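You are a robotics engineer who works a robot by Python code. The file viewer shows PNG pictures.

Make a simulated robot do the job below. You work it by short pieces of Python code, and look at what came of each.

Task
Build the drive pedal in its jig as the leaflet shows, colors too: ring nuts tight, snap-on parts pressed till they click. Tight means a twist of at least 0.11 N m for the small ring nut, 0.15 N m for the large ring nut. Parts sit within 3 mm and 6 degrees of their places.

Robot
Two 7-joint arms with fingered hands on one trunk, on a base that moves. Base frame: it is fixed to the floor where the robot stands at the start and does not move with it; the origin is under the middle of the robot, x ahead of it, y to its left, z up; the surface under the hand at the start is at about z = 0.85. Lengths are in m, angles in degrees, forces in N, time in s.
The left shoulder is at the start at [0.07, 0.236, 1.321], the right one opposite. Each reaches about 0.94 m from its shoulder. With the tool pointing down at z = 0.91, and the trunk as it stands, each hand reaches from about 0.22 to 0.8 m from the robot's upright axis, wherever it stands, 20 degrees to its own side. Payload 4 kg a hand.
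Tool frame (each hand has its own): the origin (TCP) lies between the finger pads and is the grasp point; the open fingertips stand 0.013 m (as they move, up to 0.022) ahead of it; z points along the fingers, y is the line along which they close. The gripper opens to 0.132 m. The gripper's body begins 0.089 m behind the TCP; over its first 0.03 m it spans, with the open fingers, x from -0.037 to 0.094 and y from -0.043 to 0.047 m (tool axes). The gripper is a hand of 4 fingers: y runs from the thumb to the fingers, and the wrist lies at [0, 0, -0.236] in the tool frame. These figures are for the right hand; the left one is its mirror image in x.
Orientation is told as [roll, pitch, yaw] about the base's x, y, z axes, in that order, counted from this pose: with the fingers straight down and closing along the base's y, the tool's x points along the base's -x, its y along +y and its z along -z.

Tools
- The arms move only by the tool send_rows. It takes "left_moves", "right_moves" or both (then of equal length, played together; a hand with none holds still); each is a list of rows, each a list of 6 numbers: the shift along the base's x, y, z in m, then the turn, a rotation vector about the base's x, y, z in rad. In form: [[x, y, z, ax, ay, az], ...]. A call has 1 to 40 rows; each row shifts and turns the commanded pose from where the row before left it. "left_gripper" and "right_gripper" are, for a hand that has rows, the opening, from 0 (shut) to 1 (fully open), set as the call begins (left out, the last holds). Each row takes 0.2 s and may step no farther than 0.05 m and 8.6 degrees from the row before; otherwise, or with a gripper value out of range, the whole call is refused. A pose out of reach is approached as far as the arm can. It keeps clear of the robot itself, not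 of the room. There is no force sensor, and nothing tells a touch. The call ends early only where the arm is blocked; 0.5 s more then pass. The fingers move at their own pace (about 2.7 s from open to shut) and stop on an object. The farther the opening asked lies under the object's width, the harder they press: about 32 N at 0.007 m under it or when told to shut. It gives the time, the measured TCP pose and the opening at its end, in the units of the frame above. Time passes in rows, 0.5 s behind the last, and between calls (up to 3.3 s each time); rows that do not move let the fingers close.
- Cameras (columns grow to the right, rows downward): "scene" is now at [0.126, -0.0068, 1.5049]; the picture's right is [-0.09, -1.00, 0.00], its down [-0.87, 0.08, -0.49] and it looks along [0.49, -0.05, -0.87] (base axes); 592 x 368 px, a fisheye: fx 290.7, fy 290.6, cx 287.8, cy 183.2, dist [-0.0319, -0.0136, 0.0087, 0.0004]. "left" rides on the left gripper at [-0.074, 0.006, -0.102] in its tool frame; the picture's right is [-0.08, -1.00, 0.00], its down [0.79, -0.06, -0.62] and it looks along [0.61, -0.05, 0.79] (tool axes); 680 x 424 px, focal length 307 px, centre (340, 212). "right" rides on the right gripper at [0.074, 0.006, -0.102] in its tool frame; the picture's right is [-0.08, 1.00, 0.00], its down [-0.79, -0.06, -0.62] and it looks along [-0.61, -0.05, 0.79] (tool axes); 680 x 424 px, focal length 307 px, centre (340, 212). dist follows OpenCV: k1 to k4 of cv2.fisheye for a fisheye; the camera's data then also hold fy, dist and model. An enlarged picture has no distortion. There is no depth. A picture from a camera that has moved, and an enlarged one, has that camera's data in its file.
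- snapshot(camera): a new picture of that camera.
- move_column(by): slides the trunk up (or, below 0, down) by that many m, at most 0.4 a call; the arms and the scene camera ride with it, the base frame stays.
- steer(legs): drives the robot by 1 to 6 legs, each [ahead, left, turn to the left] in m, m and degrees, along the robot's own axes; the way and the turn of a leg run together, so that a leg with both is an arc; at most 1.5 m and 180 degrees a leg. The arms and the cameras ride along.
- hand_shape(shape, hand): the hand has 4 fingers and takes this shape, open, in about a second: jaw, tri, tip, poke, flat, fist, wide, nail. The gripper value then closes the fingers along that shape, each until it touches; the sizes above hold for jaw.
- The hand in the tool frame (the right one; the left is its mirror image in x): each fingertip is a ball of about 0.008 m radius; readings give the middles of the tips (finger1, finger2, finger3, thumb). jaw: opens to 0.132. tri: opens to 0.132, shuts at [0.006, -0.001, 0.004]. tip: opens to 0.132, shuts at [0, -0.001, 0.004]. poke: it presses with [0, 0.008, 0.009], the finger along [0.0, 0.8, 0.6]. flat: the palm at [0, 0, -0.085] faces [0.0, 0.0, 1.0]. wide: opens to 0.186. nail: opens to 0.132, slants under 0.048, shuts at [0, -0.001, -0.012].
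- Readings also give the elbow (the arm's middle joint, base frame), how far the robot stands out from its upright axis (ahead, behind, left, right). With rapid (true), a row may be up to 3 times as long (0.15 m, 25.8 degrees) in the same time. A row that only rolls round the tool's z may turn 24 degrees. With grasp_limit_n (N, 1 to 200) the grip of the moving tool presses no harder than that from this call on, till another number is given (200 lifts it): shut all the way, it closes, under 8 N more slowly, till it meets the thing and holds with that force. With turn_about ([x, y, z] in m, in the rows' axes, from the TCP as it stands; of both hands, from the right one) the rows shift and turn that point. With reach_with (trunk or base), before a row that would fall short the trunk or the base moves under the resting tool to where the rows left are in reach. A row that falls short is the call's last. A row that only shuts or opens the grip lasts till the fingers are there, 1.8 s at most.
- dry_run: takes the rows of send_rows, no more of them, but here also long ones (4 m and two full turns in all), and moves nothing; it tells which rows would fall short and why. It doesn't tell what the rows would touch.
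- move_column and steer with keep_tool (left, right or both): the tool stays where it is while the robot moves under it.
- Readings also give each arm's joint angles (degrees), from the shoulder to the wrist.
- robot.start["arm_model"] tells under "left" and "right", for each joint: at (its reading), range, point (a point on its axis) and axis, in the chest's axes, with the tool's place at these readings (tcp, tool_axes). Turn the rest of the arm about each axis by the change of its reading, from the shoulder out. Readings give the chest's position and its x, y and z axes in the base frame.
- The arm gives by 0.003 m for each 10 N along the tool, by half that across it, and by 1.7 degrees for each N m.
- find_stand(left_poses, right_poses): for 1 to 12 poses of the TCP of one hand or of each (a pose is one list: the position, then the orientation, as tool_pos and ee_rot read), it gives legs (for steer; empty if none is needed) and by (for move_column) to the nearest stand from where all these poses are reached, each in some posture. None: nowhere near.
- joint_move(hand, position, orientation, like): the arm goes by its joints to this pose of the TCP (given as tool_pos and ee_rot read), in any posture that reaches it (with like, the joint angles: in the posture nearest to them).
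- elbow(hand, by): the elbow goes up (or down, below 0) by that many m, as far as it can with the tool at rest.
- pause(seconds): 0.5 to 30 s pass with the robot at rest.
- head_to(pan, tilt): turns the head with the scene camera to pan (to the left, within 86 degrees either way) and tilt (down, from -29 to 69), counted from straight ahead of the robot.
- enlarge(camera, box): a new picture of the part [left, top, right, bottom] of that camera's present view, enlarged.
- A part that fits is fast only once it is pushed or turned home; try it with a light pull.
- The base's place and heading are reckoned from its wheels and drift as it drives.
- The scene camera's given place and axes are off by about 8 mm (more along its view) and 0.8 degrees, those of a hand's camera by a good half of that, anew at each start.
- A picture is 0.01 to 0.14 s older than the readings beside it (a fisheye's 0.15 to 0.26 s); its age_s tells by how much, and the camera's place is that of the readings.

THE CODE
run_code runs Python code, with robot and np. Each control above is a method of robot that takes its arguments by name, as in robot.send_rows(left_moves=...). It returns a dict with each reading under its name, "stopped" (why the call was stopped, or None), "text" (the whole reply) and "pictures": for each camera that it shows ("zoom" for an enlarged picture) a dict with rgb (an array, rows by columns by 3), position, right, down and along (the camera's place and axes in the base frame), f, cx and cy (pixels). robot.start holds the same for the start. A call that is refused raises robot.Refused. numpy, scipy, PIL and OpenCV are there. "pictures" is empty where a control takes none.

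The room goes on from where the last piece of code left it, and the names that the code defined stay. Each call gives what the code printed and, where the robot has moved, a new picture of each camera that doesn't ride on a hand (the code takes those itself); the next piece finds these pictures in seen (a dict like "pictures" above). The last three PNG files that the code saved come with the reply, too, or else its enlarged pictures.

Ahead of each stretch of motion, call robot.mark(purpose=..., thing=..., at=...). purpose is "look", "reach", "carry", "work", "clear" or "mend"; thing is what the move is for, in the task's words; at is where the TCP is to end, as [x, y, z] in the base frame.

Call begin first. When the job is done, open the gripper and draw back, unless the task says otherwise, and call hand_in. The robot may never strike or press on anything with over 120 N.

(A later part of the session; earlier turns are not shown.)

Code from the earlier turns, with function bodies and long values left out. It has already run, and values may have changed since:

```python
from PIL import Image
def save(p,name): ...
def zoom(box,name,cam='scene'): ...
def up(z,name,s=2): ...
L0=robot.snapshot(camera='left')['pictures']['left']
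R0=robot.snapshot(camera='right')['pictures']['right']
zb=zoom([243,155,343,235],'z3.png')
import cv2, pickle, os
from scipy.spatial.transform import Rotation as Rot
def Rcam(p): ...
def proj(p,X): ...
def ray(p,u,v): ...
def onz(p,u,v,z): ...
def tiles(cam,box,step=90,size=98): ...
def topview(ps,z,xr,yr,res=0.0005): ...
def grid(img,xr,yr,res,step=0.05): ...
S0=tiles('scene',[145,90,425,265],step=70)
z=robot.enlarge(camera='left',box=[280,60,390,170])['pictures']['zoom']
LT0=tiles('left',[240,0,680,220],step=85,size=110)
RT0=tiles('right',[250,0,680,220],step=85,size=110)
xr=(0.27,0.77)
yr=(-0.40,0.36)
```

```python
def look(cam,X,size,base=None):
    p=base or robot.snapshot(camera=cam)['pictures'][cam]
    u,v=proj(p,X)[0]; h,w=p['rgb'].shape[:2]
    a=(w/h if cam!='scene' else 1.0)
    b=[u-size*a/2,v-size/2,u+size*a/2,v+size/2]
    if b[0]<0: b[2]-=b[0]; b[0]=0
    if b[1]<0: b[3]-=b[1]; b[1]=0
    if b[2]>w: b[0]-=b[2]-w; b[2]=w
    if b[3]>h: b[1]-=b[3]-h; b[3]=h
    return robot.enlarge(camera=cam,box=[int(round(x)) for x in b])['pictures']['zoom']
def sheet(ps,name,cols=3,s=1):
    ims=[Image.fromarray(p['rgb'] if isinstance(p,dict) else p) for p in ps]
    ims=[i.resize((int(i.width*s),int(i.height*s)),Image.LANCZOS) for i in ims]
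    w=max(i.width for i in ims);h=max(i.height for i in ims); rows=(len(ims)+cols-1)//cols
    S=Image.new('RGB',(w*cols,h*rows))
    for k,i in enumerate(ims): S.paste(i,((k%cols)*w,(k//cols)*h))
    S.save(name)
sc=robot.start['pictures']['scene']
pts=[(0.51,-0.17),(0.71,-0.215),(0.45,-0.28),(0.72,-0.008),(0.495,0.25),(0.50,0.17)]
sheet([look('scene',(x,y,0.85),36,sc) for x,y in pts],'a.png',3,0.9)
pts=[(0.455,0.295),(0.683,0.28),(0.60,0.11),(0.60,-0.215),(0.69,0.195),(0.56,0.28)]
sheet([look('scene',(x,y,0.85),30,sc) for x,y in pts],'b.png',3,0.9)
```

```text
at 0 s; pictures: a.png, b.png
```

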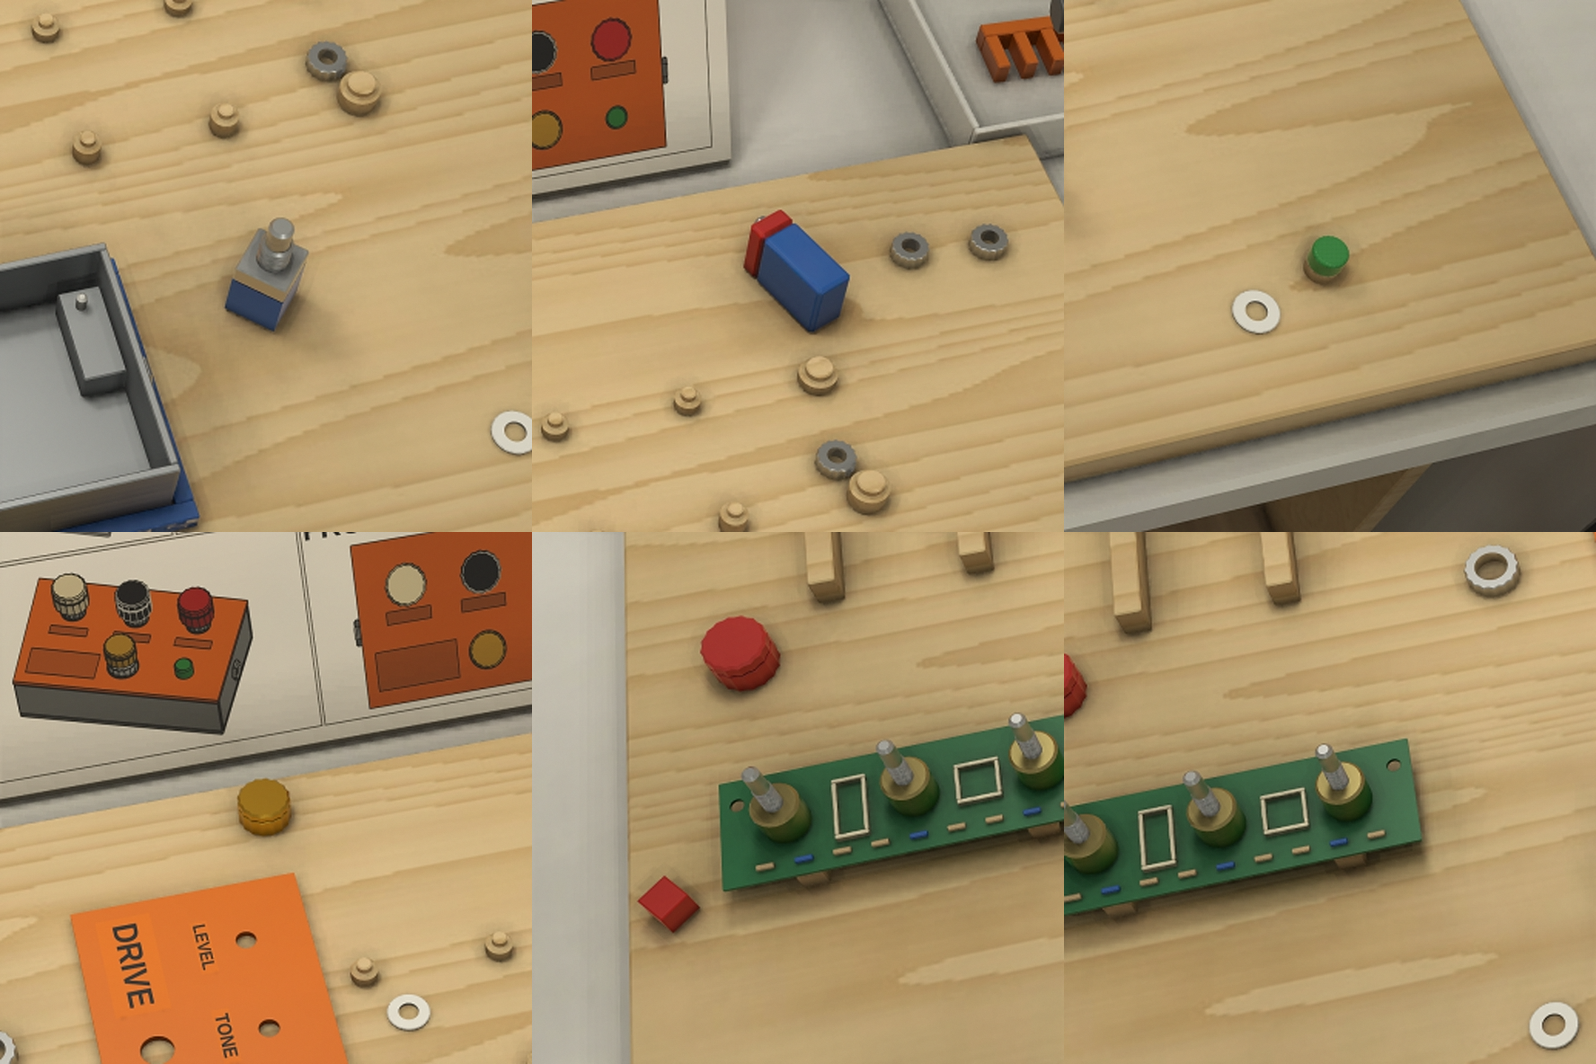

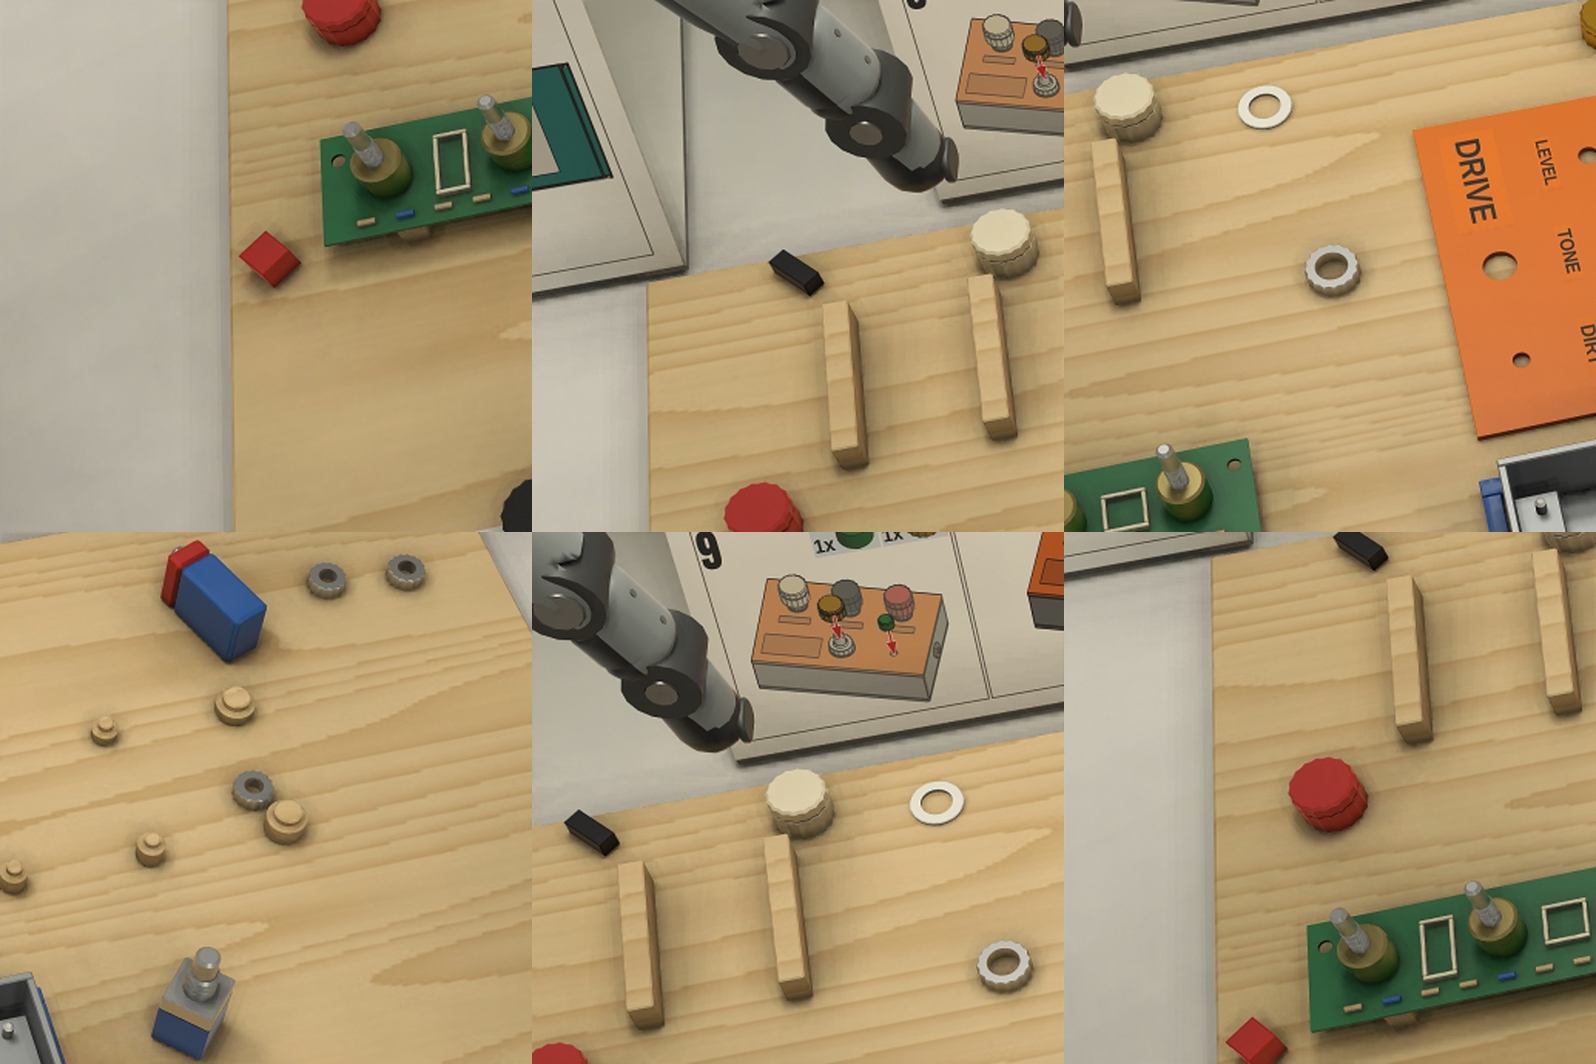

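```python
from scipy.optimize import least_squares
from scipy import ndimage as ndi
R0m=np.diag([-1.,1,-1])
def Rtool(rpy): return Rot.from_euler('xyz',rpy,degrees=True).as_matrix()@R0m
CAL={'scene':np.zeros(6),'left':np.zeros(6),'right':np.zeros(6)}   # mount errors in the camera's own axes: shift, rotvec
ZB=0.867
def fix(p,cam,c=None,extra=None):
    c=CAL[cam] if c is None else c
    R=Rcam(p); q=dict(p); pos=p['position']+R@c[:3]; R2=R@Rot.from_rotvec(c[3:]).as_matrix()
    if extra is not None: pos=pos+extra[:3]; R2=Rot.from_rotvec(extra[3:]).as_matrix()@R2
    q['position']=pos; q['right'],q['down'],q['along']=R2.T; return q
VIEWS={}
def addview(name,cam,tl,rd=None): VIEWS[name]=dict(cam=cam,t=tl,rd=rd,e=np.zeros(6))
addview('S0','scene',S0);addview('L0','left',LT0,robot.start);addview('R0','right',RT0,robot.start)
def vt(name): v=VIEWS[name]; return [fix(p,v['cam'],extra=v['e']) for p in v['t']]
def camdir(p,X):
    c=(np.atleast_2d(X)-p['position'])@Rcam(p); return c/np.linalg.norm(c,axis=1,keepdims=True)
def hit(p,d,z):
    w=d@Rcam(p).T; return p['position']+w*((z-p['position'][2])/w[:,2])[:,None]
def tp(u,v): return [0.77-v*0.0005,0.36-u*0.0005,0.85]
man={'L0':[((612,510),(638,567)),((799,483),(830,540)),((545,739),(568,797)),((166,866),(183,923)),((437,860),(456,917)),((647,442),(676,501)),((738,429),(768,487))],
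'R0':[((612,510),(590,571)),((799,483),(781,544)),((838,332),(821,393)),((442,169),(424,231)),((647,442),(626,505)),((738,429),(718,491)),((633,350),(613,413))]}
MATCH={}
for n,l in man.items():
    MATCH[('S0',n)]=(camdir(S0[0],[tp(*a) for a,b in l]),camdir(VIEWS[n]['t'][0],[tp(*b) for a,b in l]))
EXTRA=[]
def solve(sig=0.0003,verbose=True):
    global ZB
    names=[n for n in VIEWS if n!='S0' and any(n in k for k in MATCH)]
    cams=['scene','left','right']
    def unpack(x):
        C={c:x[6*i:6*i+6] for i,c in enumerate(cams)}; E={n:x[19+6*i:25+6*i] for i,n in enumerate(names)}; E['S0']=np.zeros(6)
        return C,x[18],E
    def res(x,detail=False):
        C,zb,E=unpack(x); P={n:fix(VIEWS[n]['t'][0],VIEWS[n]['cam'],C[VIEWS[n]['cam']],E[n]) for n in E}
        r=[];D={}
        for (a,b),(da,db) in MATCH.items():
            d=(hit(P[a],da,zb)-hit(P[b],db,zb))[:,:2]; D[(a,b)]=d
            w=min(1,np.sqrt(25/len(d))); q=d.ravel()/sig
            r.append(w*np.sign(q)*np.sqrt(2*(np.sqrt(1+q*q)-1)))
        if detail: return D
        r.append(C['scene']/np.array([.01,.01,.016,.014,.014,.014]))
        for c in('left','right'): r.append(C[c]/np.array([.004,.004,.005,.007,.007,.007]))
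        for n in names: r.append(E[n]/np.array([.0003,.0003,.0003,.001,.001,.001]))
        for f in EXTRA: r.append(f(C,zb,P))
        return np.concatenate(r)
    x0=np.concatenate([CAL[c] for c in cams]+[[ZB]]+[VIEWS[n]['e'] for n in names])
    s=least_squares(res,x0,x_scale=0.001)
    C,ZB,E=unpack(s.x); CAL.update({k:v.copy() for k,v in C.items()})
    for n in names: VIEWS[n]['e']=E[n].copy()
    sd=np.sqrt(np.diag(np.linalg.inv(s.jac.T@s.jac)))
    if verbose:
        for i,c in enumerate(cams): print(c,np.round(CAL[c][:3]*1000,2),np.round(np.degrees(CAL[c][3:]),2),'sd',np.round(sd[6*i:6*i+3]*1000,2),np.round(np.degrees(sd[6*i+3:6*i+6]),2))
        print('ZB %.4f sd %.4f'%(ZB,sd[18]))
        for k,d in res(s.x,True).items(): print(k,len(d),'med mm %.2f'%(1000*np.median(np.linalg.norm(d,axis=1))),np.round(VIEWS[k[1]]['e'][:3]*1000,2),np.round(np.degrees(VIEWS[k[1]]['e'][3:]),2))
solve(0.0007)
XR=(0.27,0.74);YR=(-0.39,0.35);RES=0.0004
def hp(img):
    g=img.astype(np.float32).mean(2); valid=(g>0).astype(np.float32)
    l=np.log(g+10); h=cv2.GaussianBlur(l,(0,0),0.9)-cv2.GaussianBlur(l,(0,0),4)
    f=img.astype(np.float32)+1
    wood=(f[...,0]/f[...,2]>1.25)&(f[...,0]/f[...,2]<2.3)&(f[...,0]/f[...,1]<1.36)&(f[...,0]/f[...,1]>1.05)&(g>95)
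    return h,wood
def match(a,b,half=22,sr=10,step=18,thr=0.72):
    Pa,Pb=vt(a),vt(b)
    A=topview(Pa,ZB,XR,YR,RES);B=topview(Pb,ZB,XR,YR,RES)
    ha,wa=hp(A);hb,wb=hp(B)
    ok=ndi.minimum_filter((ndi.binary_closing(wa,iterations=1)&ndi.binary_closing(wb,iterations=1)).astype(np.uint8),2*half+7)>0
    out=[]
    for v in range(half+sr,A.shape[0]-half-sr-1,step):
        for u in range(half+sr,A.shape[1]-half-sr-1,step):
            if not ok[v,u]: continue
            T=ha[v-half:v+half+1,u-half:u+half+1]; Sx=hb[v-half-sr:v+half+sr+1,u-half-sr:u+half+sr+1]
            m=cv2.matchTemplate(Sx,T,cv2.TM_CCOEFF_NORMED); j,i=np.unravel_index(m.argmax(),m.shape)
            if m[j,i]<thr or min(i,j)<1 or max(i,j)>2*sr-1: continue
            w=m[j-1:j+2,i-1:i+2].astype(float)
            g=np.array([w[1,2]-w[1,0],w[2,1]-w[0,1]])/2; hxy=(w[2,2]+w[0,0]-w[0,2]-w[2,0])/4
            H=np.array([[w[1,2]+w[1,0]-2*w[1,1],hxy],[hxy,w[2,1]+w[0,1]-2*w[1,1]]])
            ev=np.linalg.eigvalsh(-H)
            if ev[0]<0.012: continue
            d=-np.linalg.solve(H,g)
            if abs(d).max()>1: continue
            out.append((u,v,u+i-sr+d[0],v+j-sr+d[1]))
    out=np.array(out)
    if len(out)<6: print('few matches',a,b,len(out)); return A,B,out
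    f=lambda u,v: np.stack([XR[1]-v*RES,YR[1]-u*RES,np.full(len(u),ZB)],1)
    MATCH[(a,b)]=(camdir(Pa[0],f(out[:,0],out[:,1])),camdir(Pb[0],f(out[:,2],out[:,3])))
    return A,B,out
for it in range(2):
    for n in('L0','R0'):
        A,B,o=match('S0',n); print(n,len(o))
    solve()
```

```text
scene [-4.47  4.47 -5.02] [-0.85  0.69  0.11] sd [5.44 5.44 6.05] [0.38 0.41 0.27]
left [0.41 1.7  0.51] [-0.35 -0.01 -0.08] sd [3.76 3.48 3.6 ] [0.34 0.33 0.27]
right [-0.09  1.31  3.01] [-0.25 -0.01  0.06] sd [3.81 3.32 3.79] [0.31 0.3  0.3 ]
ZB 0.8684 sd 0.0057
('S0', 'L0') 7 med mm 0.51 [-0.01 -0.    0.  ] [0.   0.01 0.  ]
('S0', 'R0') 7 med mm 0.40 [ 0.01 -0.   -0.  ] [ 0.   -0.01 -0.  ]
L0 282
R0 513
scene [ 0.27  7.61 -3.5 ] [-0.51  0.3  -0.04] sd [3.27 3.64 5.34] [0.1  0.15 0.22]
left [0.58 0.82 0.89] [-0.43  0.11  0.08] sd [3.73 3.3  3.26] [0.15 0.17 0.2 ]
right [0.74 1.84 1.55] [-0.33 -0.05  0.08] sd [3.77 3.1  3.3 ] [0.16 0.17 0.2 ]
ZB 0.8681 sd 0.0050
('S0', 'L0') 282 med mm 0.10 [-0.01 -0.    0.  ] [-0.    0.01  0.  ]
('S0', 'R0') 513 med mm 0.10 [0.01 0.   0.  ] [-0.   -0.01 -0.  ]
L0 292
R0 540
scene [ 0.24  7.36 -3.47] [-0.53  0.3  -0.03] sd [3.27 3.64 5.34] [0.09 0.15 0.22]
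left [0.5  0.91 0.92] [-0.41  0.1   0.09] sd [3.73 3.3  3.26] [0.15 0.17 0.2 ]
right [0.68 1.85 1.68] [-0.31 -0.03  0.09] sd [3.77 3.1  3.3 ] [0.16 0.17 0.2 ]
ZB 0.8681 sd 0.0050
('S0', 'L0') 292 med mm 0.09 [-0.01 -0.    0.  ] [-0.    0.01 -0.  ]
('S0', 'R0') 540 med mm 0.10 [0.01 0.   0.  ] [ 0.   -0.01 -0.  ]
at 0 s; pictures: none, as the robot has not moved
```

```python
def tool(rd,h): return np.array(rd[h+'_tool_pos']),Rtool(rd[h+'_ee_rot'])
def tipsW(rd,h):
    p,R=tool(rd,h); return p+np.array(rd[h+'_fingertips'])@R.T
def drawsphere(img,p,X,r,col=(0,255,0),s=1):
    d=X-p['position']; D=np.linalg.norm(d); d/=D; a=np.cross(d,[0,0,1.]); a/=np.linalg.norm(a); b=np.cross(d,a)
    t=np.linspace(0,2*np.pi,60); rr=r*np.sqrt(1-(r/D)**2); c=X-d*r*r/D
    uv=proj(p,c+rr*(np.outer(np.cos(t),a)+np.outer(np.sin(t),b)))*s
    cv2.polylines(img,[np.round((uv-0.5)*16).astype(np.int32)],True,col,1,cv2.LINE_AA,4)
def gam(img,g=0.6): return (255*(img/255.)**g).astype(np.uint8)
ims=[]
for h,base in(('right',R0),('left',L0)):
    T=tipsW(robot.start,h)
    for i in (0,3):
        z=look(h,T[i]*0.7+T[1]*0.3 if i==0 else T[i],130,base); q=fix(z,h); im=gam(z['rgb']).copy()
        for t in T: drawsphere(im,q,t,0.008)
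        ims.append(im)
sheet(ims,'a.png',2,1.1)
sheet([gam(zoom(b,'z.png')['rgb']) for b in ([105,50,205,150],[360,15,460,115])],'b.png',2,1.3)
os.remove('z.png')
```

```text
at 0 s; pictures: a.png, b.png
```

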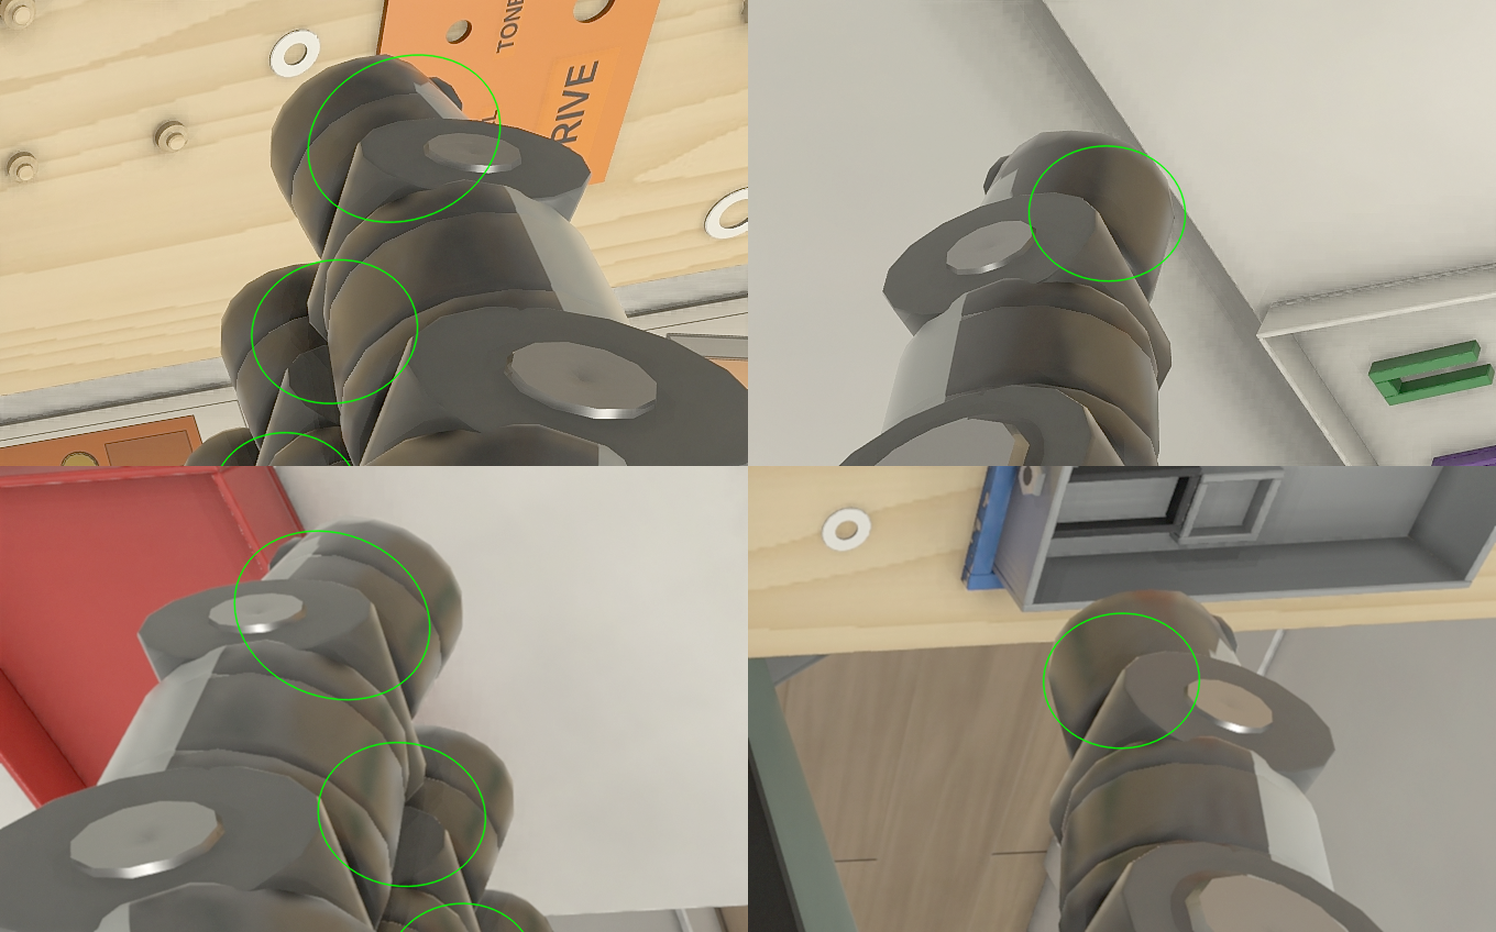

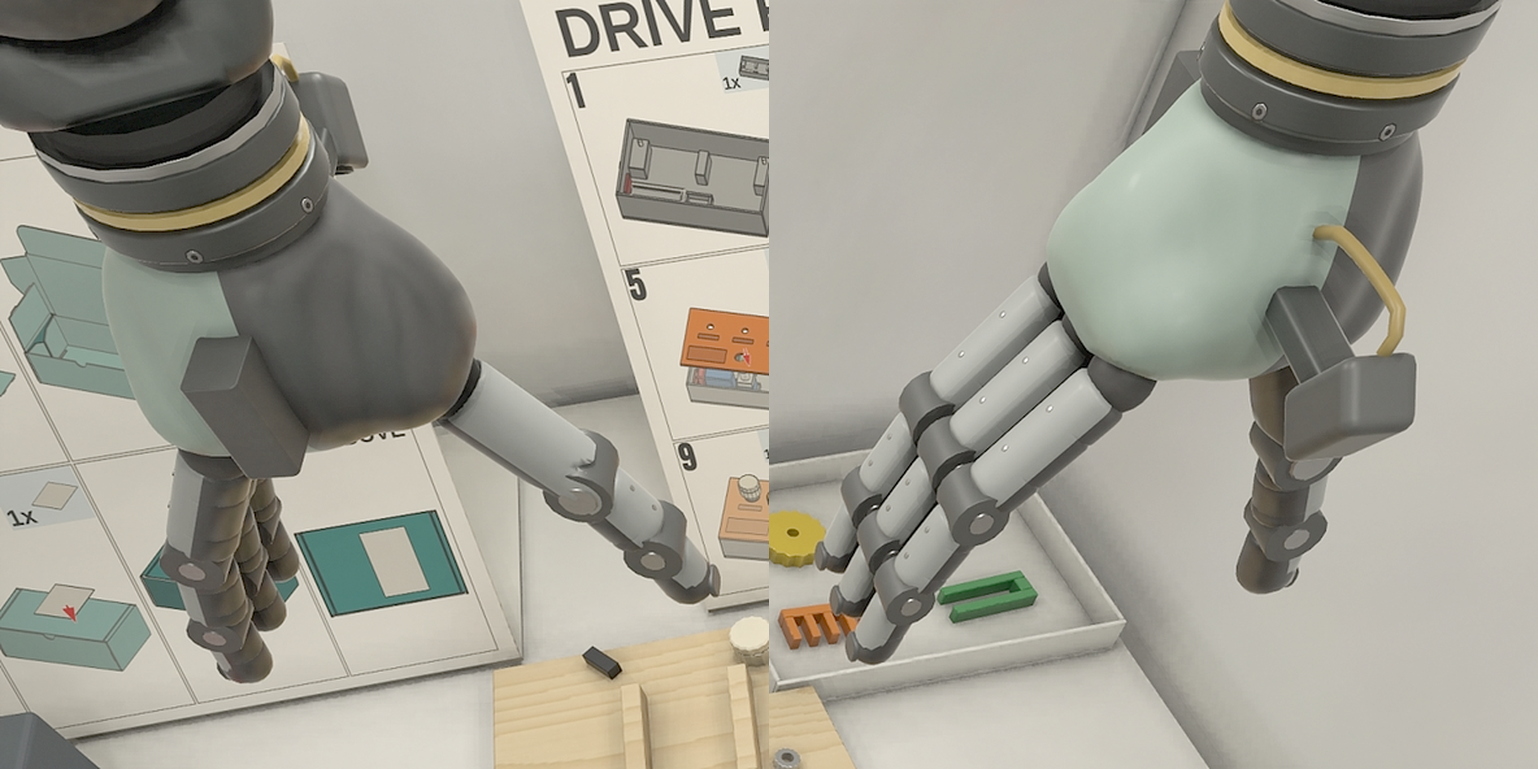

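```python
zl=look('left',(0.42,-0.04,0.885),115,L0); im=Image.fromarray(gam(zl['rgb'],0.7)); im.resize((1360,848),Image.LANCZOS).save('a.png')
zr=look('right',(0.47,-0.15,0.885),72,R0); im=Image.fromarray(gam(zr['rgb'],0.9)); im.resize((1360,848),Image.LANCZOS).save('b.png')
zs=look('scene',(0.51,-0.17,0.85),90,sc); up(zs,'c.png')
```

```text
at 0 s; pictures: a.png, b.png, c.png
```

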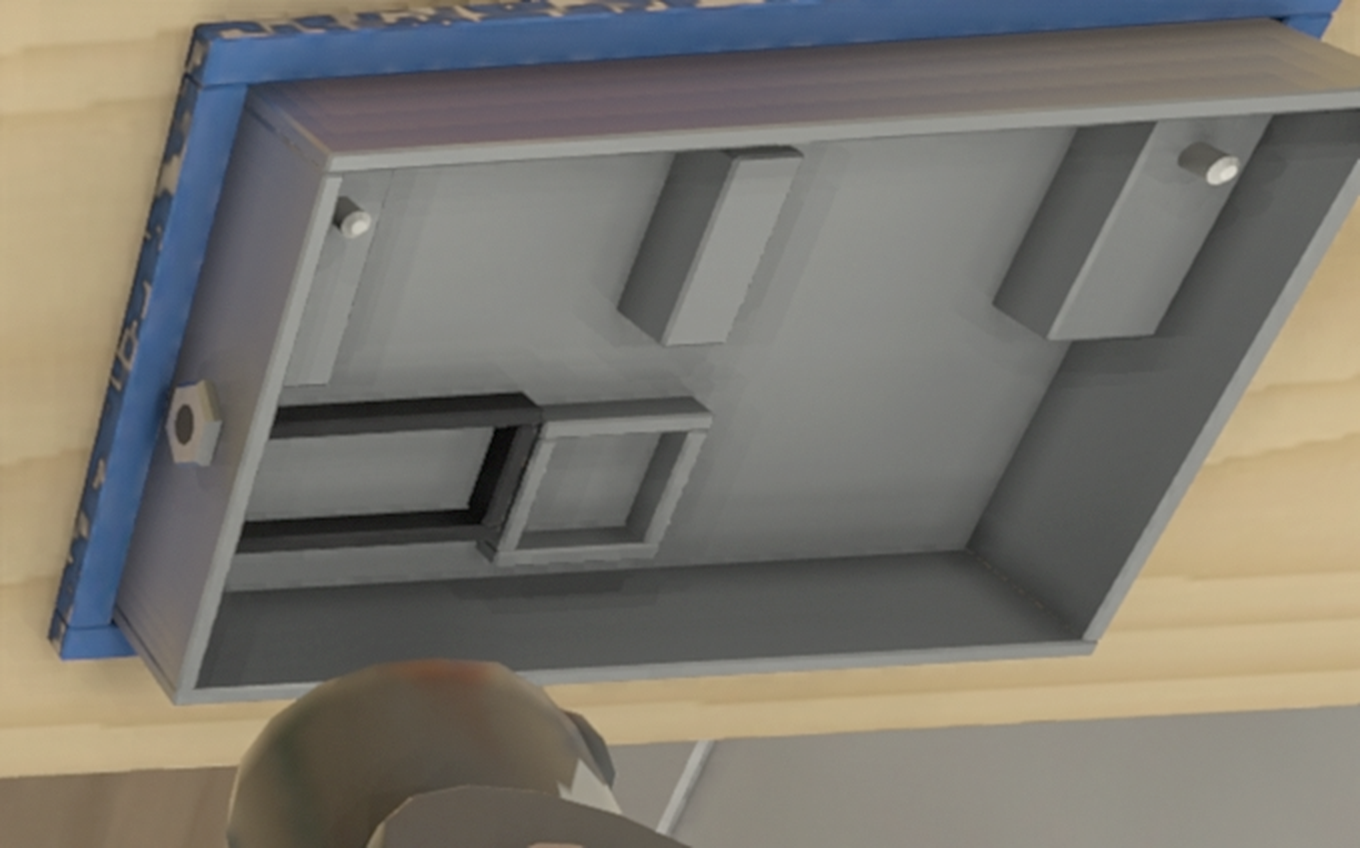

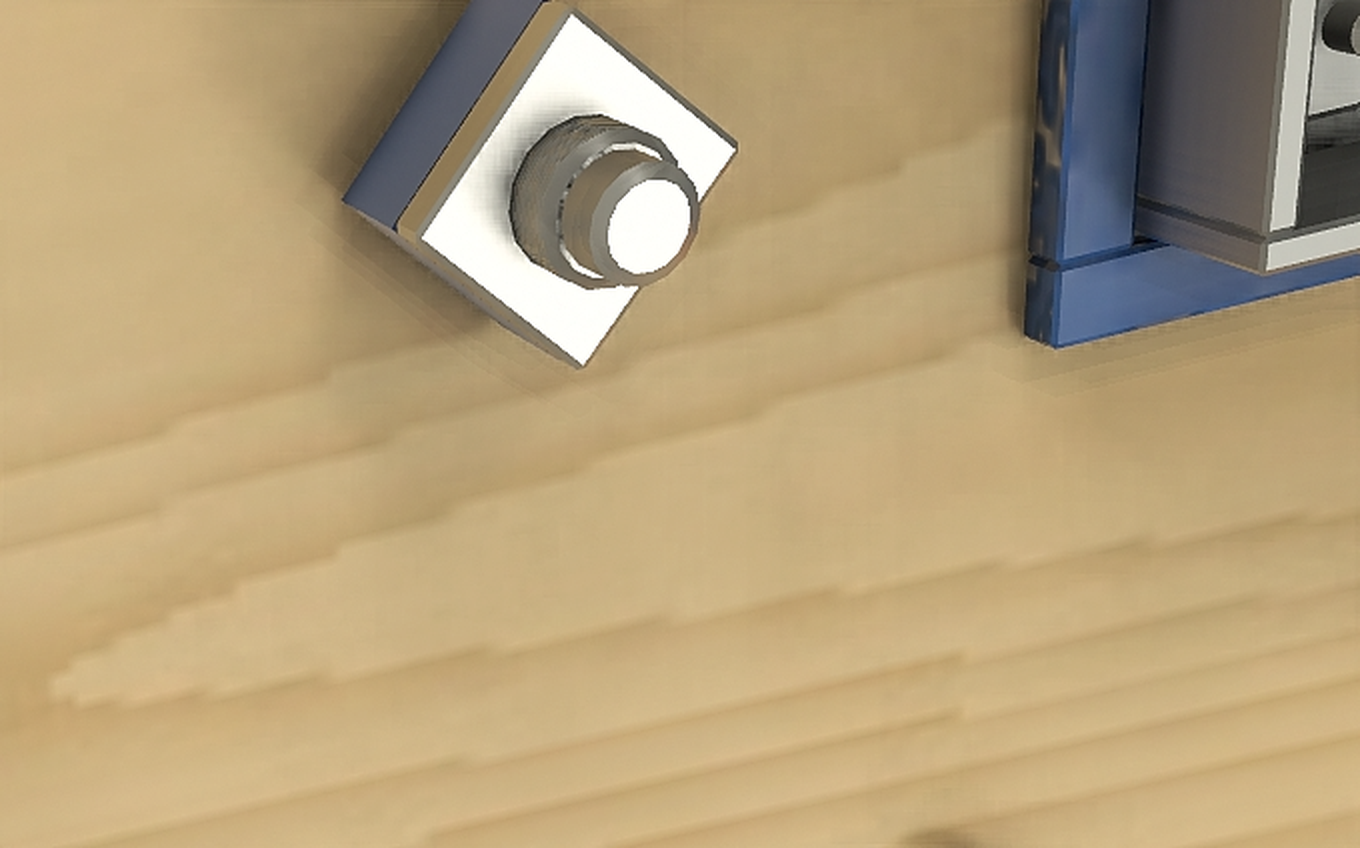

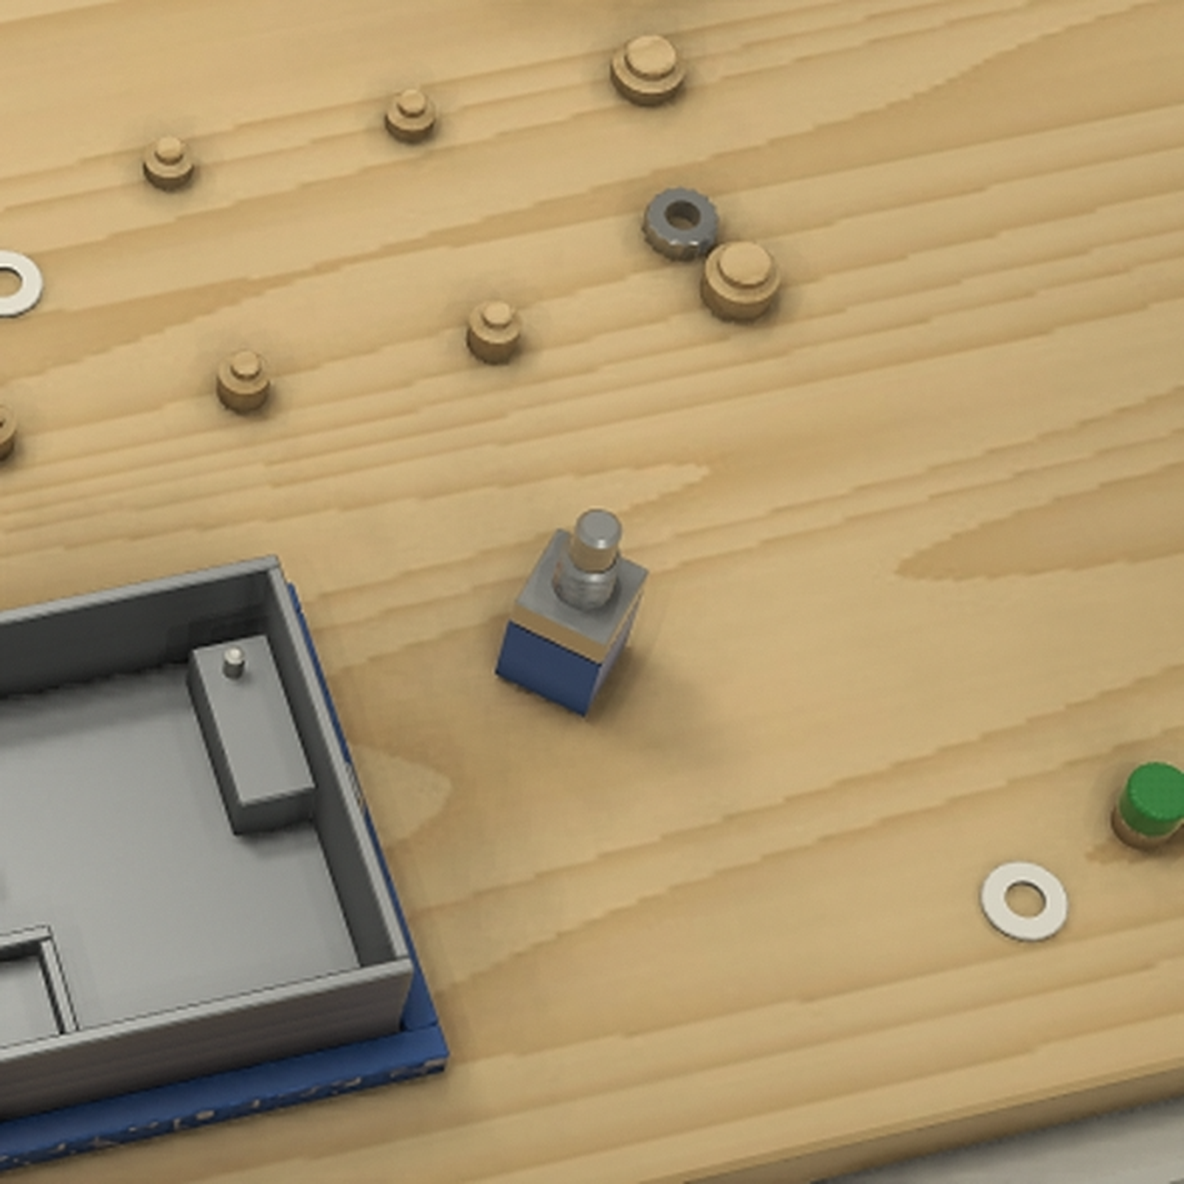

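```python
def fv(p,view): v=VIEWS[view]; return fix(p,v['cam'],extra=v['e'])
def tri(obs):
    A=np.zeros((3,3));b=np.zeros(3);L=[]
    for p,u,v in obs:
        d=ray(p,u,v);M=np.eye(3)-np.outer(d,d);A+=M;b+=M@p['position'];L.append((M,p['position']))
    X=np.linalg.solve(A,b); return X,max(np.linalg.norm(M@(X-o)) for M,o in L)
HP={'rimFL':((128,433),(329,156)),'rimNR':((935,668),(1095,653)),'rimNL':((211,826),(178,705)),
'pinL':((200,503),(357,225)),'pinR':((771,384),(1222,172)),'blkL_NR':((262,632),(327,384)),
'midFL':((464,447),(735,159)),'midFR':((506,439),(802,156)),'midNR':((539,560),(723,343)),'midNL':((497,568),(666,345)),'midNLbot':((499,598),(618,310)),
'rblkNL':((777,521),(1050,338)),'rblkNR':((844,506),(1154,335)),'rblkNLbot':((773,549),(993,304)),
'swFL':((475,661),(542,423)),'swFR':((598,635),(712,414)),'batFR':((464,653),(540,409)),'batNR':((491,757),(483,540)),'jigFL':((97,468),(212,40))}
def housing():
    global HO,HR,HYAW
    W={k:tri([(fv(zb,'S0'),a[0]/2,a[1]/2),(fv(zl,'L0'),b[0]/2,b[1]/2)]) for k,(a,b) in HP.items()}
    d=W['rimNL'][0]-W['rimNR'][0]+W['pinL'][0]-W['pinR'][0]; HYAW=np.degrees(np.arctan2(-d[0],d[1]))
    HR=Rot.from_euler('z',HYAW,degrees=True).as_matrix(); HO=(W['rimFL'][0]+W['rimNR'][0])/2; HO[2]=ZB
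    return W
def toH(X): return (np.array(X)-HO)@HR*1000
def fromH(x): return HO+np.array(x)/1000@HR.T
W=housing(); print(HO,HYAW)
for k,(X,e) in W.items(): print(k,np.round(toH(X),1),'%.2f'%(e*1000))
zsw=W['swFR'][0][2]
for uv in [(542,423),(712,414),(654,556),(496,565),(554,437),(691,430),(645,543),(515,551)]: print('sw',np.round(toH(onz(fv(zl,'L0'),uv[0]/2,uv[1]/2,zsw)),1))
zbt=W['batFR'][0][2]
for uv in [(217,706),(221,725),(458,672),(476,746),(234,798),(236,812)]: print('bat',np.round(toH(onz(fv(zb,'S0'),uv[0]/2,uv[1]/2,zbt)),1))
SW={'top':((598,527),(650,226)),'cN':((604,643),(572,13)),'cL':((518,603),(736,149)),'cF':((560,531),(584,366)),'cR':((647,571),(422,238))}
for k,(a,b) in SW.items():
    X,e=tri([(fv(zs,'S0'),a[0]/2,a[1]/2),(fv(zr,'R0'),b[0]/2,b[1]/2)]); print(k,X,np.round(toH(X),1),'%.2f'%(e*1000))
```

```text
[ 0.4241 -0.0378  0.8681] 8.06185230168681
rimFL [44.9 72.6 33.4] 0.27
rimNR [-44.9 -72.6  34.9] 0.25
rimNL [-45.   72.6  35.6] 0.34
pinL [30.6 60.9 24.4] 0.06
pinR [ 30.6 -61.   24.4] 0.01
blkL_NR [ 1.9 54.3 17.8] 0.22
midFL [34.3  4.6 17.7] 0.28
midFR [34.1 -4.6 17.9] 0.05
midNR [ 4.9 -4.6 17.8] 0.07
midNL [ 5.1  4.2 17.9] 0.01
midNLbot [4.8 3.9 4.2] 0.13
rblkNL [  2.3 -54.8  17.5] 0.08
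rblkNR [  2.2 -69.3  18.5] 0.21
rblkNLbot [  2.3 -54.8   4.7] 0.19
swFL [-11.2  13.   10.2] 0.48
swFR [-11.3 -13.2  10.5] 0.15
batFR [-8.7 14.5 10.2] 0.16
batNR [-32.7  14.9   9.7] 0.75
jigFL [52.9 80.4  7.5] 0.24
sw [-11.2  13.7  10.5]
sw [-11.3 -13.1  10.5]
sw [-37.4 -13.4  10.5]
sw [-37.5  12.5  10.5]
sw [-13.8  10.9  10.5]
sw [-14.  -10.8  10.5]
sw [-34.8 -11.   10.5]
sw [-34.9  10.2  10.5]
bat [-8.5 66.  10.2]
bat [-12.9  66.1  10.2]
bat [-12.5  16.6  10.2]
bat [-29.4  16.7  10.2]
bat [-29.2  66.6  10.2]
bat [-32.3  66.8  10.2]
top [ 0.4693 -0.1626  0.9195] [  27.3 -129.9   51.4] 0.01
cN [ 0.4561 -0.1649  0.8977] [  13.9 -130.3   29.7] 0.08
cL [ 0.4669 -0.1497  0.8977] [  26.7 -116.7   29.6] 0.23
cF [ 0.4824 -0.1606  0.8978] [  40.5 -129.8   29.8] 0.26
cR [ 0.4714 -0.176   0.898 ] [  27.5 -143.5   29.9] 0.11
at 0 s; pictures: none, as the robot has not moved
```

```python
import time
CMD={h:np.array(list(robot.start[h+'_tool_pos'])+list(robot.start[h+'_ee_rot']),float) for h in('left','right')}
RD=robot.start
def Rp(p): return Rot.from_euler('xyz',p[3:],degrees=True)
def P6(x,y,z,yaw,roll=0,pitch=0): return np.array([x,y,z,roll,pitch,yaw],float)
def torows(start,poses):
    rows=[];a=start
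    for b in poses:
        rows.append([float(v) for v in np.r_[b[:3]-a[:3],(Rp(b)*Rp(a).inv()).as_rotvec()]]); a=b
    return rows
def path(start,wps,v=0.04,w=8.0,rnd=0.03,vend=None,vstart=None):
    """poses along rounded corners through the waypoints; v m and w degrees a row, easing at both ends"""
    pts=[np.array(start,float)]+[np.array(p,float) for p in wps]
    dense=[pts[0]]
    for i in range(1,len(pts)):
        if i<len(pts)-1:
            a,b,c=pts[i-1],pts[i],pts[i+1]
            la=max(np.linalg.norm(b[:3]-a[:3]),1e-6);lc=max(np.linalg.norm(c[:3]-b[:3]),1e-6)
            p0=b+(a-b)*min(0.5,rnd/la);p2=b+(c-b)*min(0.5,rnd/lc)
            s=dense[-1]; dense+=[s+(p0-s)*t for t in np.linspace(0,1,40)[1:]]
            dense+=[(1-t)**2*p0+2*t*(1-t)*b+t*t*p2 for t in np.linspace(0,1,30)[1:]]
        else:
            s=dense[-1]; dense+=[s+(pts[i]-s)*t for t in np.linspace(0,1,60)[1:]]
    D=np.array(dense); dl=np.linalg.norm(np.diff(D[:,:3],axis=0),axis=1); da=np.linalg.norm(np.diff(D[:,3:],axis=0),axis=1)
    S=np.cumsum(dl); Sm=S-dl/2; vend=min(v,0.012) if vend is None else vend; vstart=min(v,0.015) if vstart is None else vstart
    vv=np.minimum(v,np.minimum(vend+0.5*(S[-1]-Sm),vstart+0.6*Sm))
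    T=np.r_[0,np.cumsum(np.maximum(dl/vv,da/w))+1e-9*np.arange(1,len(dl)+1)]; n=max(1,int(np.ceil(T[-1]-1e-4)))
    return [np.array([np.interp(t,T,D[:,k]) for k in range(6)]) for t in np.linspace(0,T[-1],n+1)[1:]]
def show(r,h):
    p=np.array(r[h+'_tool_pos']); e=np.array(r[h+'_ee_rot']); de=(e-CMD[h][3:]+180)%360-180
    print(h,'t=%.1f'%r['time'],p,e,'off mm',np.round((p-CMD[h][:3])*1000,1),'deg',np.round(de,1),'w',r[h+'_grip_width'],'stop',r['stopped'])
def play(h,poses,grip=None,quiet=False,**kw):
    global RD
    for i in range(0,len(poses),40):
        ch=poses[i:i+40]; a={h+'_moves':torows(CMD[h],ch)}
        if grip is not None and i==0: a[h+'_gripper']=float(np.clip(grip/0.132,0,1))
        RD=robot.send_rows(**a,**kw); CMD[h]=np.array(ch[-1])
        if RD['stopped']: print('STOPPED',RD['text']); break
    if not quiet: show(RD,h)
    return RD
def go(h,wps,grip=None,v=0.04,w=8.0,rnd=0.03,vend=None,vstart=None,hold=0,**kw):
    ps=path(CMD[h],wps,v,w,rnd,vend,vstart); return play(h,ps+[ps[-1]]*hold,grip,**kw)
def dry(h,wps,start=None):
    r=robot.dry_run(**{h+'_moves':torows(CMD[h],[np.array(p,float) for p in wps])}); print(r['text'][:900]); return r
r=dry('right',[P6(0.469,-0.163,0.98,-35),P6(0.469,-0.163,0.89,-35),P6(0.469,-0.163,0.97,-35),P6(0.40,-0.041,0.97,8),P6(0.40,-0.041,0.895,8)])
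print(r.keys())
r=dry('right',[P6(0.469,-0.163,0.98,55),P6(0.469,-0.163,0.89,55),P6(0.469,-0.163,0.97,55),P6(0.40,-0.041,0.97,8),P6(0.40,-0.041,0.895,8)])
r=dry('right',[P6(0.469,-0.163,0.98,145),P6(0.469,-0.163,0.89,145),P6(0.469,-0.163,0.97,145),P6(0.40,-0.041,0.97,188),P6(0.40,-0.041,0.895,188)])
```

```text
right hand would fall short: row 1, 2, 3, 4, 5 (row 1: joint 1, 2 at its end (1 is at the shoulder); short by 0.016 m and 2.0 degrees; another posture of the arm reaches the last pose; with reach_with the robot looks for a place from which the rows are in reach)
right fingertips at the last pose, as now bent (base frame): [[0.365, 0.029, 0.891], [0.387, 0.033, 0.891], [0.41, 0.036, 0.891], [0.408, -0.115, 0.892]]
dict_keys(['stopped', 'text', 'right hand would fall short', 'right fingertips at the last pose, as now bent (base frame)', 'pictures'])
right hand would fall short: row 1, 2, 3, 4, 5 (row 1: joint 1, 2 at its end (1 is at the shoulder); short by 0.015 m and 4.0 degrees; another posture of the arm reaches the last pose; with reach_with the robot looks for a place from which the rows are in reach)
right fingertips at the last pose, as now bent (base frame): [[0.365, 0.029, 0.891], [0.387, 0.033, 0.891], [0.41, 0.036, 0.891], [0.408, -0.115, 0.892]]
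right hand would fall short: row 1, 2, 3, 4, 5 (row 1: joint 1, 2 at its end (1 is at the shoulder); short by 0.013 m and 8.0 degrees; another posture of the arm reaches the last pose; with reach_with the robot looks for a place from which the rows are in reach)
right fingertips at the last pose, as now bent (base frame): [[0.431, -0.111, 0.891], [0.408, -0.114, 0.891], [0.385, -0.117, 0.891], [0.387, 0.034, 0.892]]
at 0 s; pictures: scene
```

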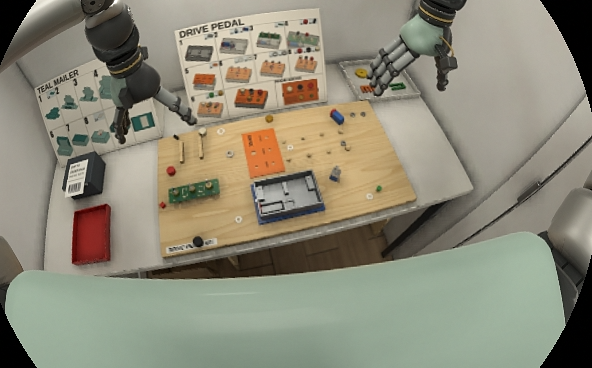

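```python
AM=robot.start['arm_model']
def chest(rd=None):
    rd=rd or RD; return np.array(rd['chest position']),np.array(rd['chest axes']).T
def rod(a,t):
    K=np.array([[0,-a[2],a[1]],[a[2],0,-a[0]],[-a[1],a[0],0]]); return np.eye(3)+np.sin(t)*K+(1-np.cos(t))*K@K
def fk(h,q,ch=None,jac=False):
    m=AM[h]; R=np.eye(3); t=np.zeros(3); ax=[];pt=[]
    for i in range(7):
        a=np.array(m['axis'][i]);a=a/np.linalg.norm(a); p=np.array(m['point'][i]); ax.append(R@a); pt.append(R@p+t)
        Ri=rod(a,np.radians(q[i]-m['at'][i])); t=t+R@(p-Ri@p); R=R@Ri
    c,C=ch or chest(); P=c+C@(R@np.array(m['tcp'])+t); Rt=C@R@np.array(m['tool_axes']).T
    pt=[c+C@p for p in pt]; ax=[C@a for a in ax]
    if jac: return P,Rt,np.array([np.r_[np.cross(a,P-p),a] for a,p in zip(ax,pt)]).T,pt
    return P,Rt,pt
def ik(h,pose,q0,ch=None,it=40,center=0.0):
    q=np.array(q0,float); lim=np.array(AM[h]['range']); Rg=Rtool(pose[3:])
    for k in range(it):
        P,R,J,pt=fk(h,q,ch,True); e=np.r_[pose[:3]-P,0.3*Rot.from_matrix(Rg@R.T).as_rotvec()]; J=J.copy(); J[3:]*=0.3
        Ji=J.T@np.linalg.inv(J@J.T+1e-4*np.eye(6)); dq=np.degrees(Ji@e)
        if center:
            g=np.exp(-(q-lim[:,0])/10)-np.exp(-(lim[:,1]-q)/10); g[6]=0; dq+=center*(np.eye(7)-Ji@J)@g
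        q=q+dq*min(1,20/max(1e-9,abs(dq).max())); q[:6]=np.clip(q[:6],lim[:6,0],lim[:6,1])
        if not center and np.linalg.norm(e)<1e-5: break
    P,R,pt=fk(h,q,ch); e=np.linalg.norm(np.r_[pose[:3]-P,0.3*Rot.from_matrix(Rg@R.T).as_rotvec()])
    return q,e,np.minimum(q-lim[:,0],lim[:,1]-q)[:6].min(),pt
rng=np.random.default_rng(0)
def families(h,pose,n=40,ch=None):
    lim=np.array(AM[h]['range']); out=[]
    for i in range(n):
        q,e,m,pt=ik(h,pose,rng.uniform(lim[:,0],lim[:,1]),ch,it=70,center=15)
        q[6]=(q[6]+180)%360-180
        if e<2e-3 and not any(abs(q-o[0]).max()<15 for o in out): out.append((q,m,pt[3]))
    for q,m,el in sorted(out,key=lambda o:-o[1]): print('  ',np.round(q),'margin %.0f'%m,'elbow',np.round(el,2))
for h,ps in (('right',[(0.469,-0.163,0.89),(0.40,-0.04,0.895),(0.67,-0.21,0.88)]),('left',[(0.45,0.2,0.89),(0.45,-0.04,0.9),(0.66,0.28,0.88)])):
    for p in ps: print(h,p); families(h,P6(*p,0),25)
```

```text
right (0.469, -0.163, 0.89)
   [  96.   31. -122.  107.  -61.   -3.   74.] margin 23 elbow [ 0.38 -0.39  1.34]
right (0.4, -0.04, 0.895)
   [  98.   12. -121.  113.  -60.   -4.   97.] margin 24 elbow [ 0.41 -0.28  1.35]
right (0.67, -0.21, 0.88)
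   [  89.   14. -123.   48.  -63.   21.   40.] margin 21 elbow [ 0.41 -0.29  1.3 ]
   [  44.   -1.  -14.   54.   49. -102. -127.] margin 13 elbow [ 0.33 -0.22  1.09]
   [  43.   -2.   10.   57.  -42. -102.  -54.] margin 13 elbow [ 0.33 -0.23  1.09]
   [  39.   -2.   -0.   63.   -6. -102.  -83.] margin 13 elbow [ 0.31 -0.22  1.07]
   [ 90. -18. 127.  49.  61.  23. 143.] margin 5 elbow [ 0.41 -0.15  1.3 ]
left (0.45, 0.2, 0.89)
   [  96.   38. -122.  112.  -62.   -5. -109.] margin 22 elbow [0.36 0.43 1.34]
left (0.45, -0.04, 0.9)
   [  97.   -0. -119.   94.  -61.    5.  -86.] margin 23 elbow [0.42 0.21 1.35]
left (0.66, 0.28, 0.88)
   [  89.   22. -122.   52.  -63.   18. -145.] margin 21 elbow [0.4  0.34 1.3 ]
   [  39.    1.   11.   64.  -26. -103.  105.] margin 12 elbow [0.31 0.25 1.07]
   [  41.    1.   16.   60.  -43. -104.  119.] margin 11 elbow [0.32 0.25 1.08]
   [ 91. -13. 127.  54.  60.  21. -46.] margin 10 elbow [0.41 0.18 1.31]
at 0 s; pictures: none, as the robot has not moved
```

```python
qa=np.array(RD['right_joint angles'])
for z in (1.03,1.08):
    qb,e,m,pt=ik('right',P6(0.469,-0.163,z,145),[96,31,-122,107,-61,-3,-70],it=80,center=10); print(np.round(qb),e,m)
    for t in np.linspace(0,1,11):
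        P,R,pt=fk('right',qa+(qb-qa)*t); print(np.round(P,3),'z axis',np.round(R[:,2],2),'elbow',np.round(pt[3],2))
# where are the leaflet and the wall
print(robot.find_stand(right_poses=[[0.469,-0.163,0.89,0,0,145],[0.4,-0.04,0.9,0,0,-172],[0.675,-0.205,0.89,0,0,25],[0.69,0.0,0.88,0,0,90]])['text'])
```

```text
[ 119.   32. -124.  116.  -63.   14.  -65.] 6.6517452767929335e-06 20.79707732172156
[ 0.489 -0.273  1.173] z axis [ 0. -0. -1.] elbow [ 0.25 -0.44  1.53]
[ 0.478 -0.377  1.19 ] z axis [ 0.09  0.04 -0.99] elbow [ 0.18 -0.5   1.53]
[ 0.453 -0.438  1.173] z axis [ 0.16  0.14 -0.98] elbow [ 0.11 -0.54  1.49]
[ 0.436 -0.446  1.131] z axis [ 0.2   0.28 -0.94] elbow [ 0.08 -0.57  1.43]
[ 0.437 -0.406  1.086] z axis [ 0.21  0.44 -0.87] elbow [ 0.08 -0.58  1.36]
[ 0.449 -0.331  1.054] z axis [ 0.16  0.57 -0.81] elbow [ 0.12 -0.58  1.3 ]
[ 0.458 -0.242  1.04 ] z axis [ 0.06  0.64 -0.77] elbow [ 0.18 -0.56  1.27]
[ 0.455 -0.163  1.036] z axis [-0.05  0.62 -0.78] elbow [ 0.24 -0.53  1.28]
[ 0.445 -0.116  1.031] z axis [-0.12  0.5  -0.86] elbow [ 0.3  -0.5   1.31]
[ 0.446 -0.115  1.023] z axis [-0.11  0.28 -0.95] elbow [ 0.34 -0.45  1.38]
[ 0.469 -0.163  1.03 ] z axis [-0.  0. -1.] elbow [ 0.35 -0.4   1.46]
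[ 127.   32. -125.  117.  -64.   21.  -64.] 6.90090443672722e-06 20.27242549009207
[ 0.489 -0.273  1.173] z axis [ 0. -0. -1.] elbow [ 0.25 -0.44  1.53]
[ 0.477 -0.375  1.195] z axis [ 0.1   0.05 -0.99] elbow [ 0.17 -0.5   1.53]
[ 0.452 -0.433  1.182] z axis [ 0.17  0.16 -0.97] elbow [ 0.11 -0.54  1.49]
[ 0.437 -0.438  1.146] z axis [ 0.22  0.32 -0.92] elbow [ 0.08 -0.57  1.43]
[ 0.441 -0.395  1.107] z axis [ 0.22  0.48 -0.85] elbow [ 0.08 -0.58  1.36]
[ 0.454 -0.318  1.083] z axis [ 0.17  0.61 -0.77] elbow [ 0.12 -0.58  1.31]
[ 0.462 -0.229  1.077] z axis [ 0.06  0.68 -0.73] elbow [ 0.18 -0.56  1.28]
[ 0.457 -0.152  1.078] z axis [-0.06  0.65 -0.76] elbow [ 0.25 -0.53  1.29]
[ 0.446 -0.109  1.075] z axis [-0.13  0.52 -0.85] elbow [ 0.3  -0.49  1.34]
[ 0.447 -0.112  1.069] z axis [-0.11  0.29 -0.95] elbow [ 0.33 -0.45  1.41]
[ 0.469 -0.163  1.08 ] z axis [-0.  0. -1.] elbow [ 0.33 -0.39  1.49]
legs: [[0.15, 0.0, 0.0]]
by: 0.0
at 0 s; pictures: scene
```

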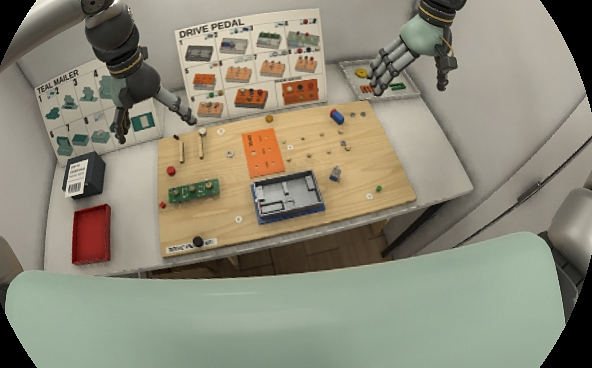

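```python
q=fix(R0,'right')
for uv in [(90,0),(250,230),(410,470),(487,600),(810,560)]: print(onz(q,uv[0]/2,uv[1]/2,0.85))
zz=robot.enlarge(camera='scene',box=[380,60,592,300])['pictures']['zoom']; up(zz,'a.png',2)
zz2=robot.enlarge(camera='scene',box=[0,60,212,300])['pictures']['zoom']; up(zz2,'b.png',2)
```

```text
[ 0.4235 -0.6018  0.85  ]
[ 0.558  -0.5796  0.85  ]
[ 0.788  -0.5481  0.85  ]
[ 0.9885 -0.5313  0.85  ]
[ 0.9469 -0.1721  0.85  ]
at 0 s; pictures: a.png, b.png
```

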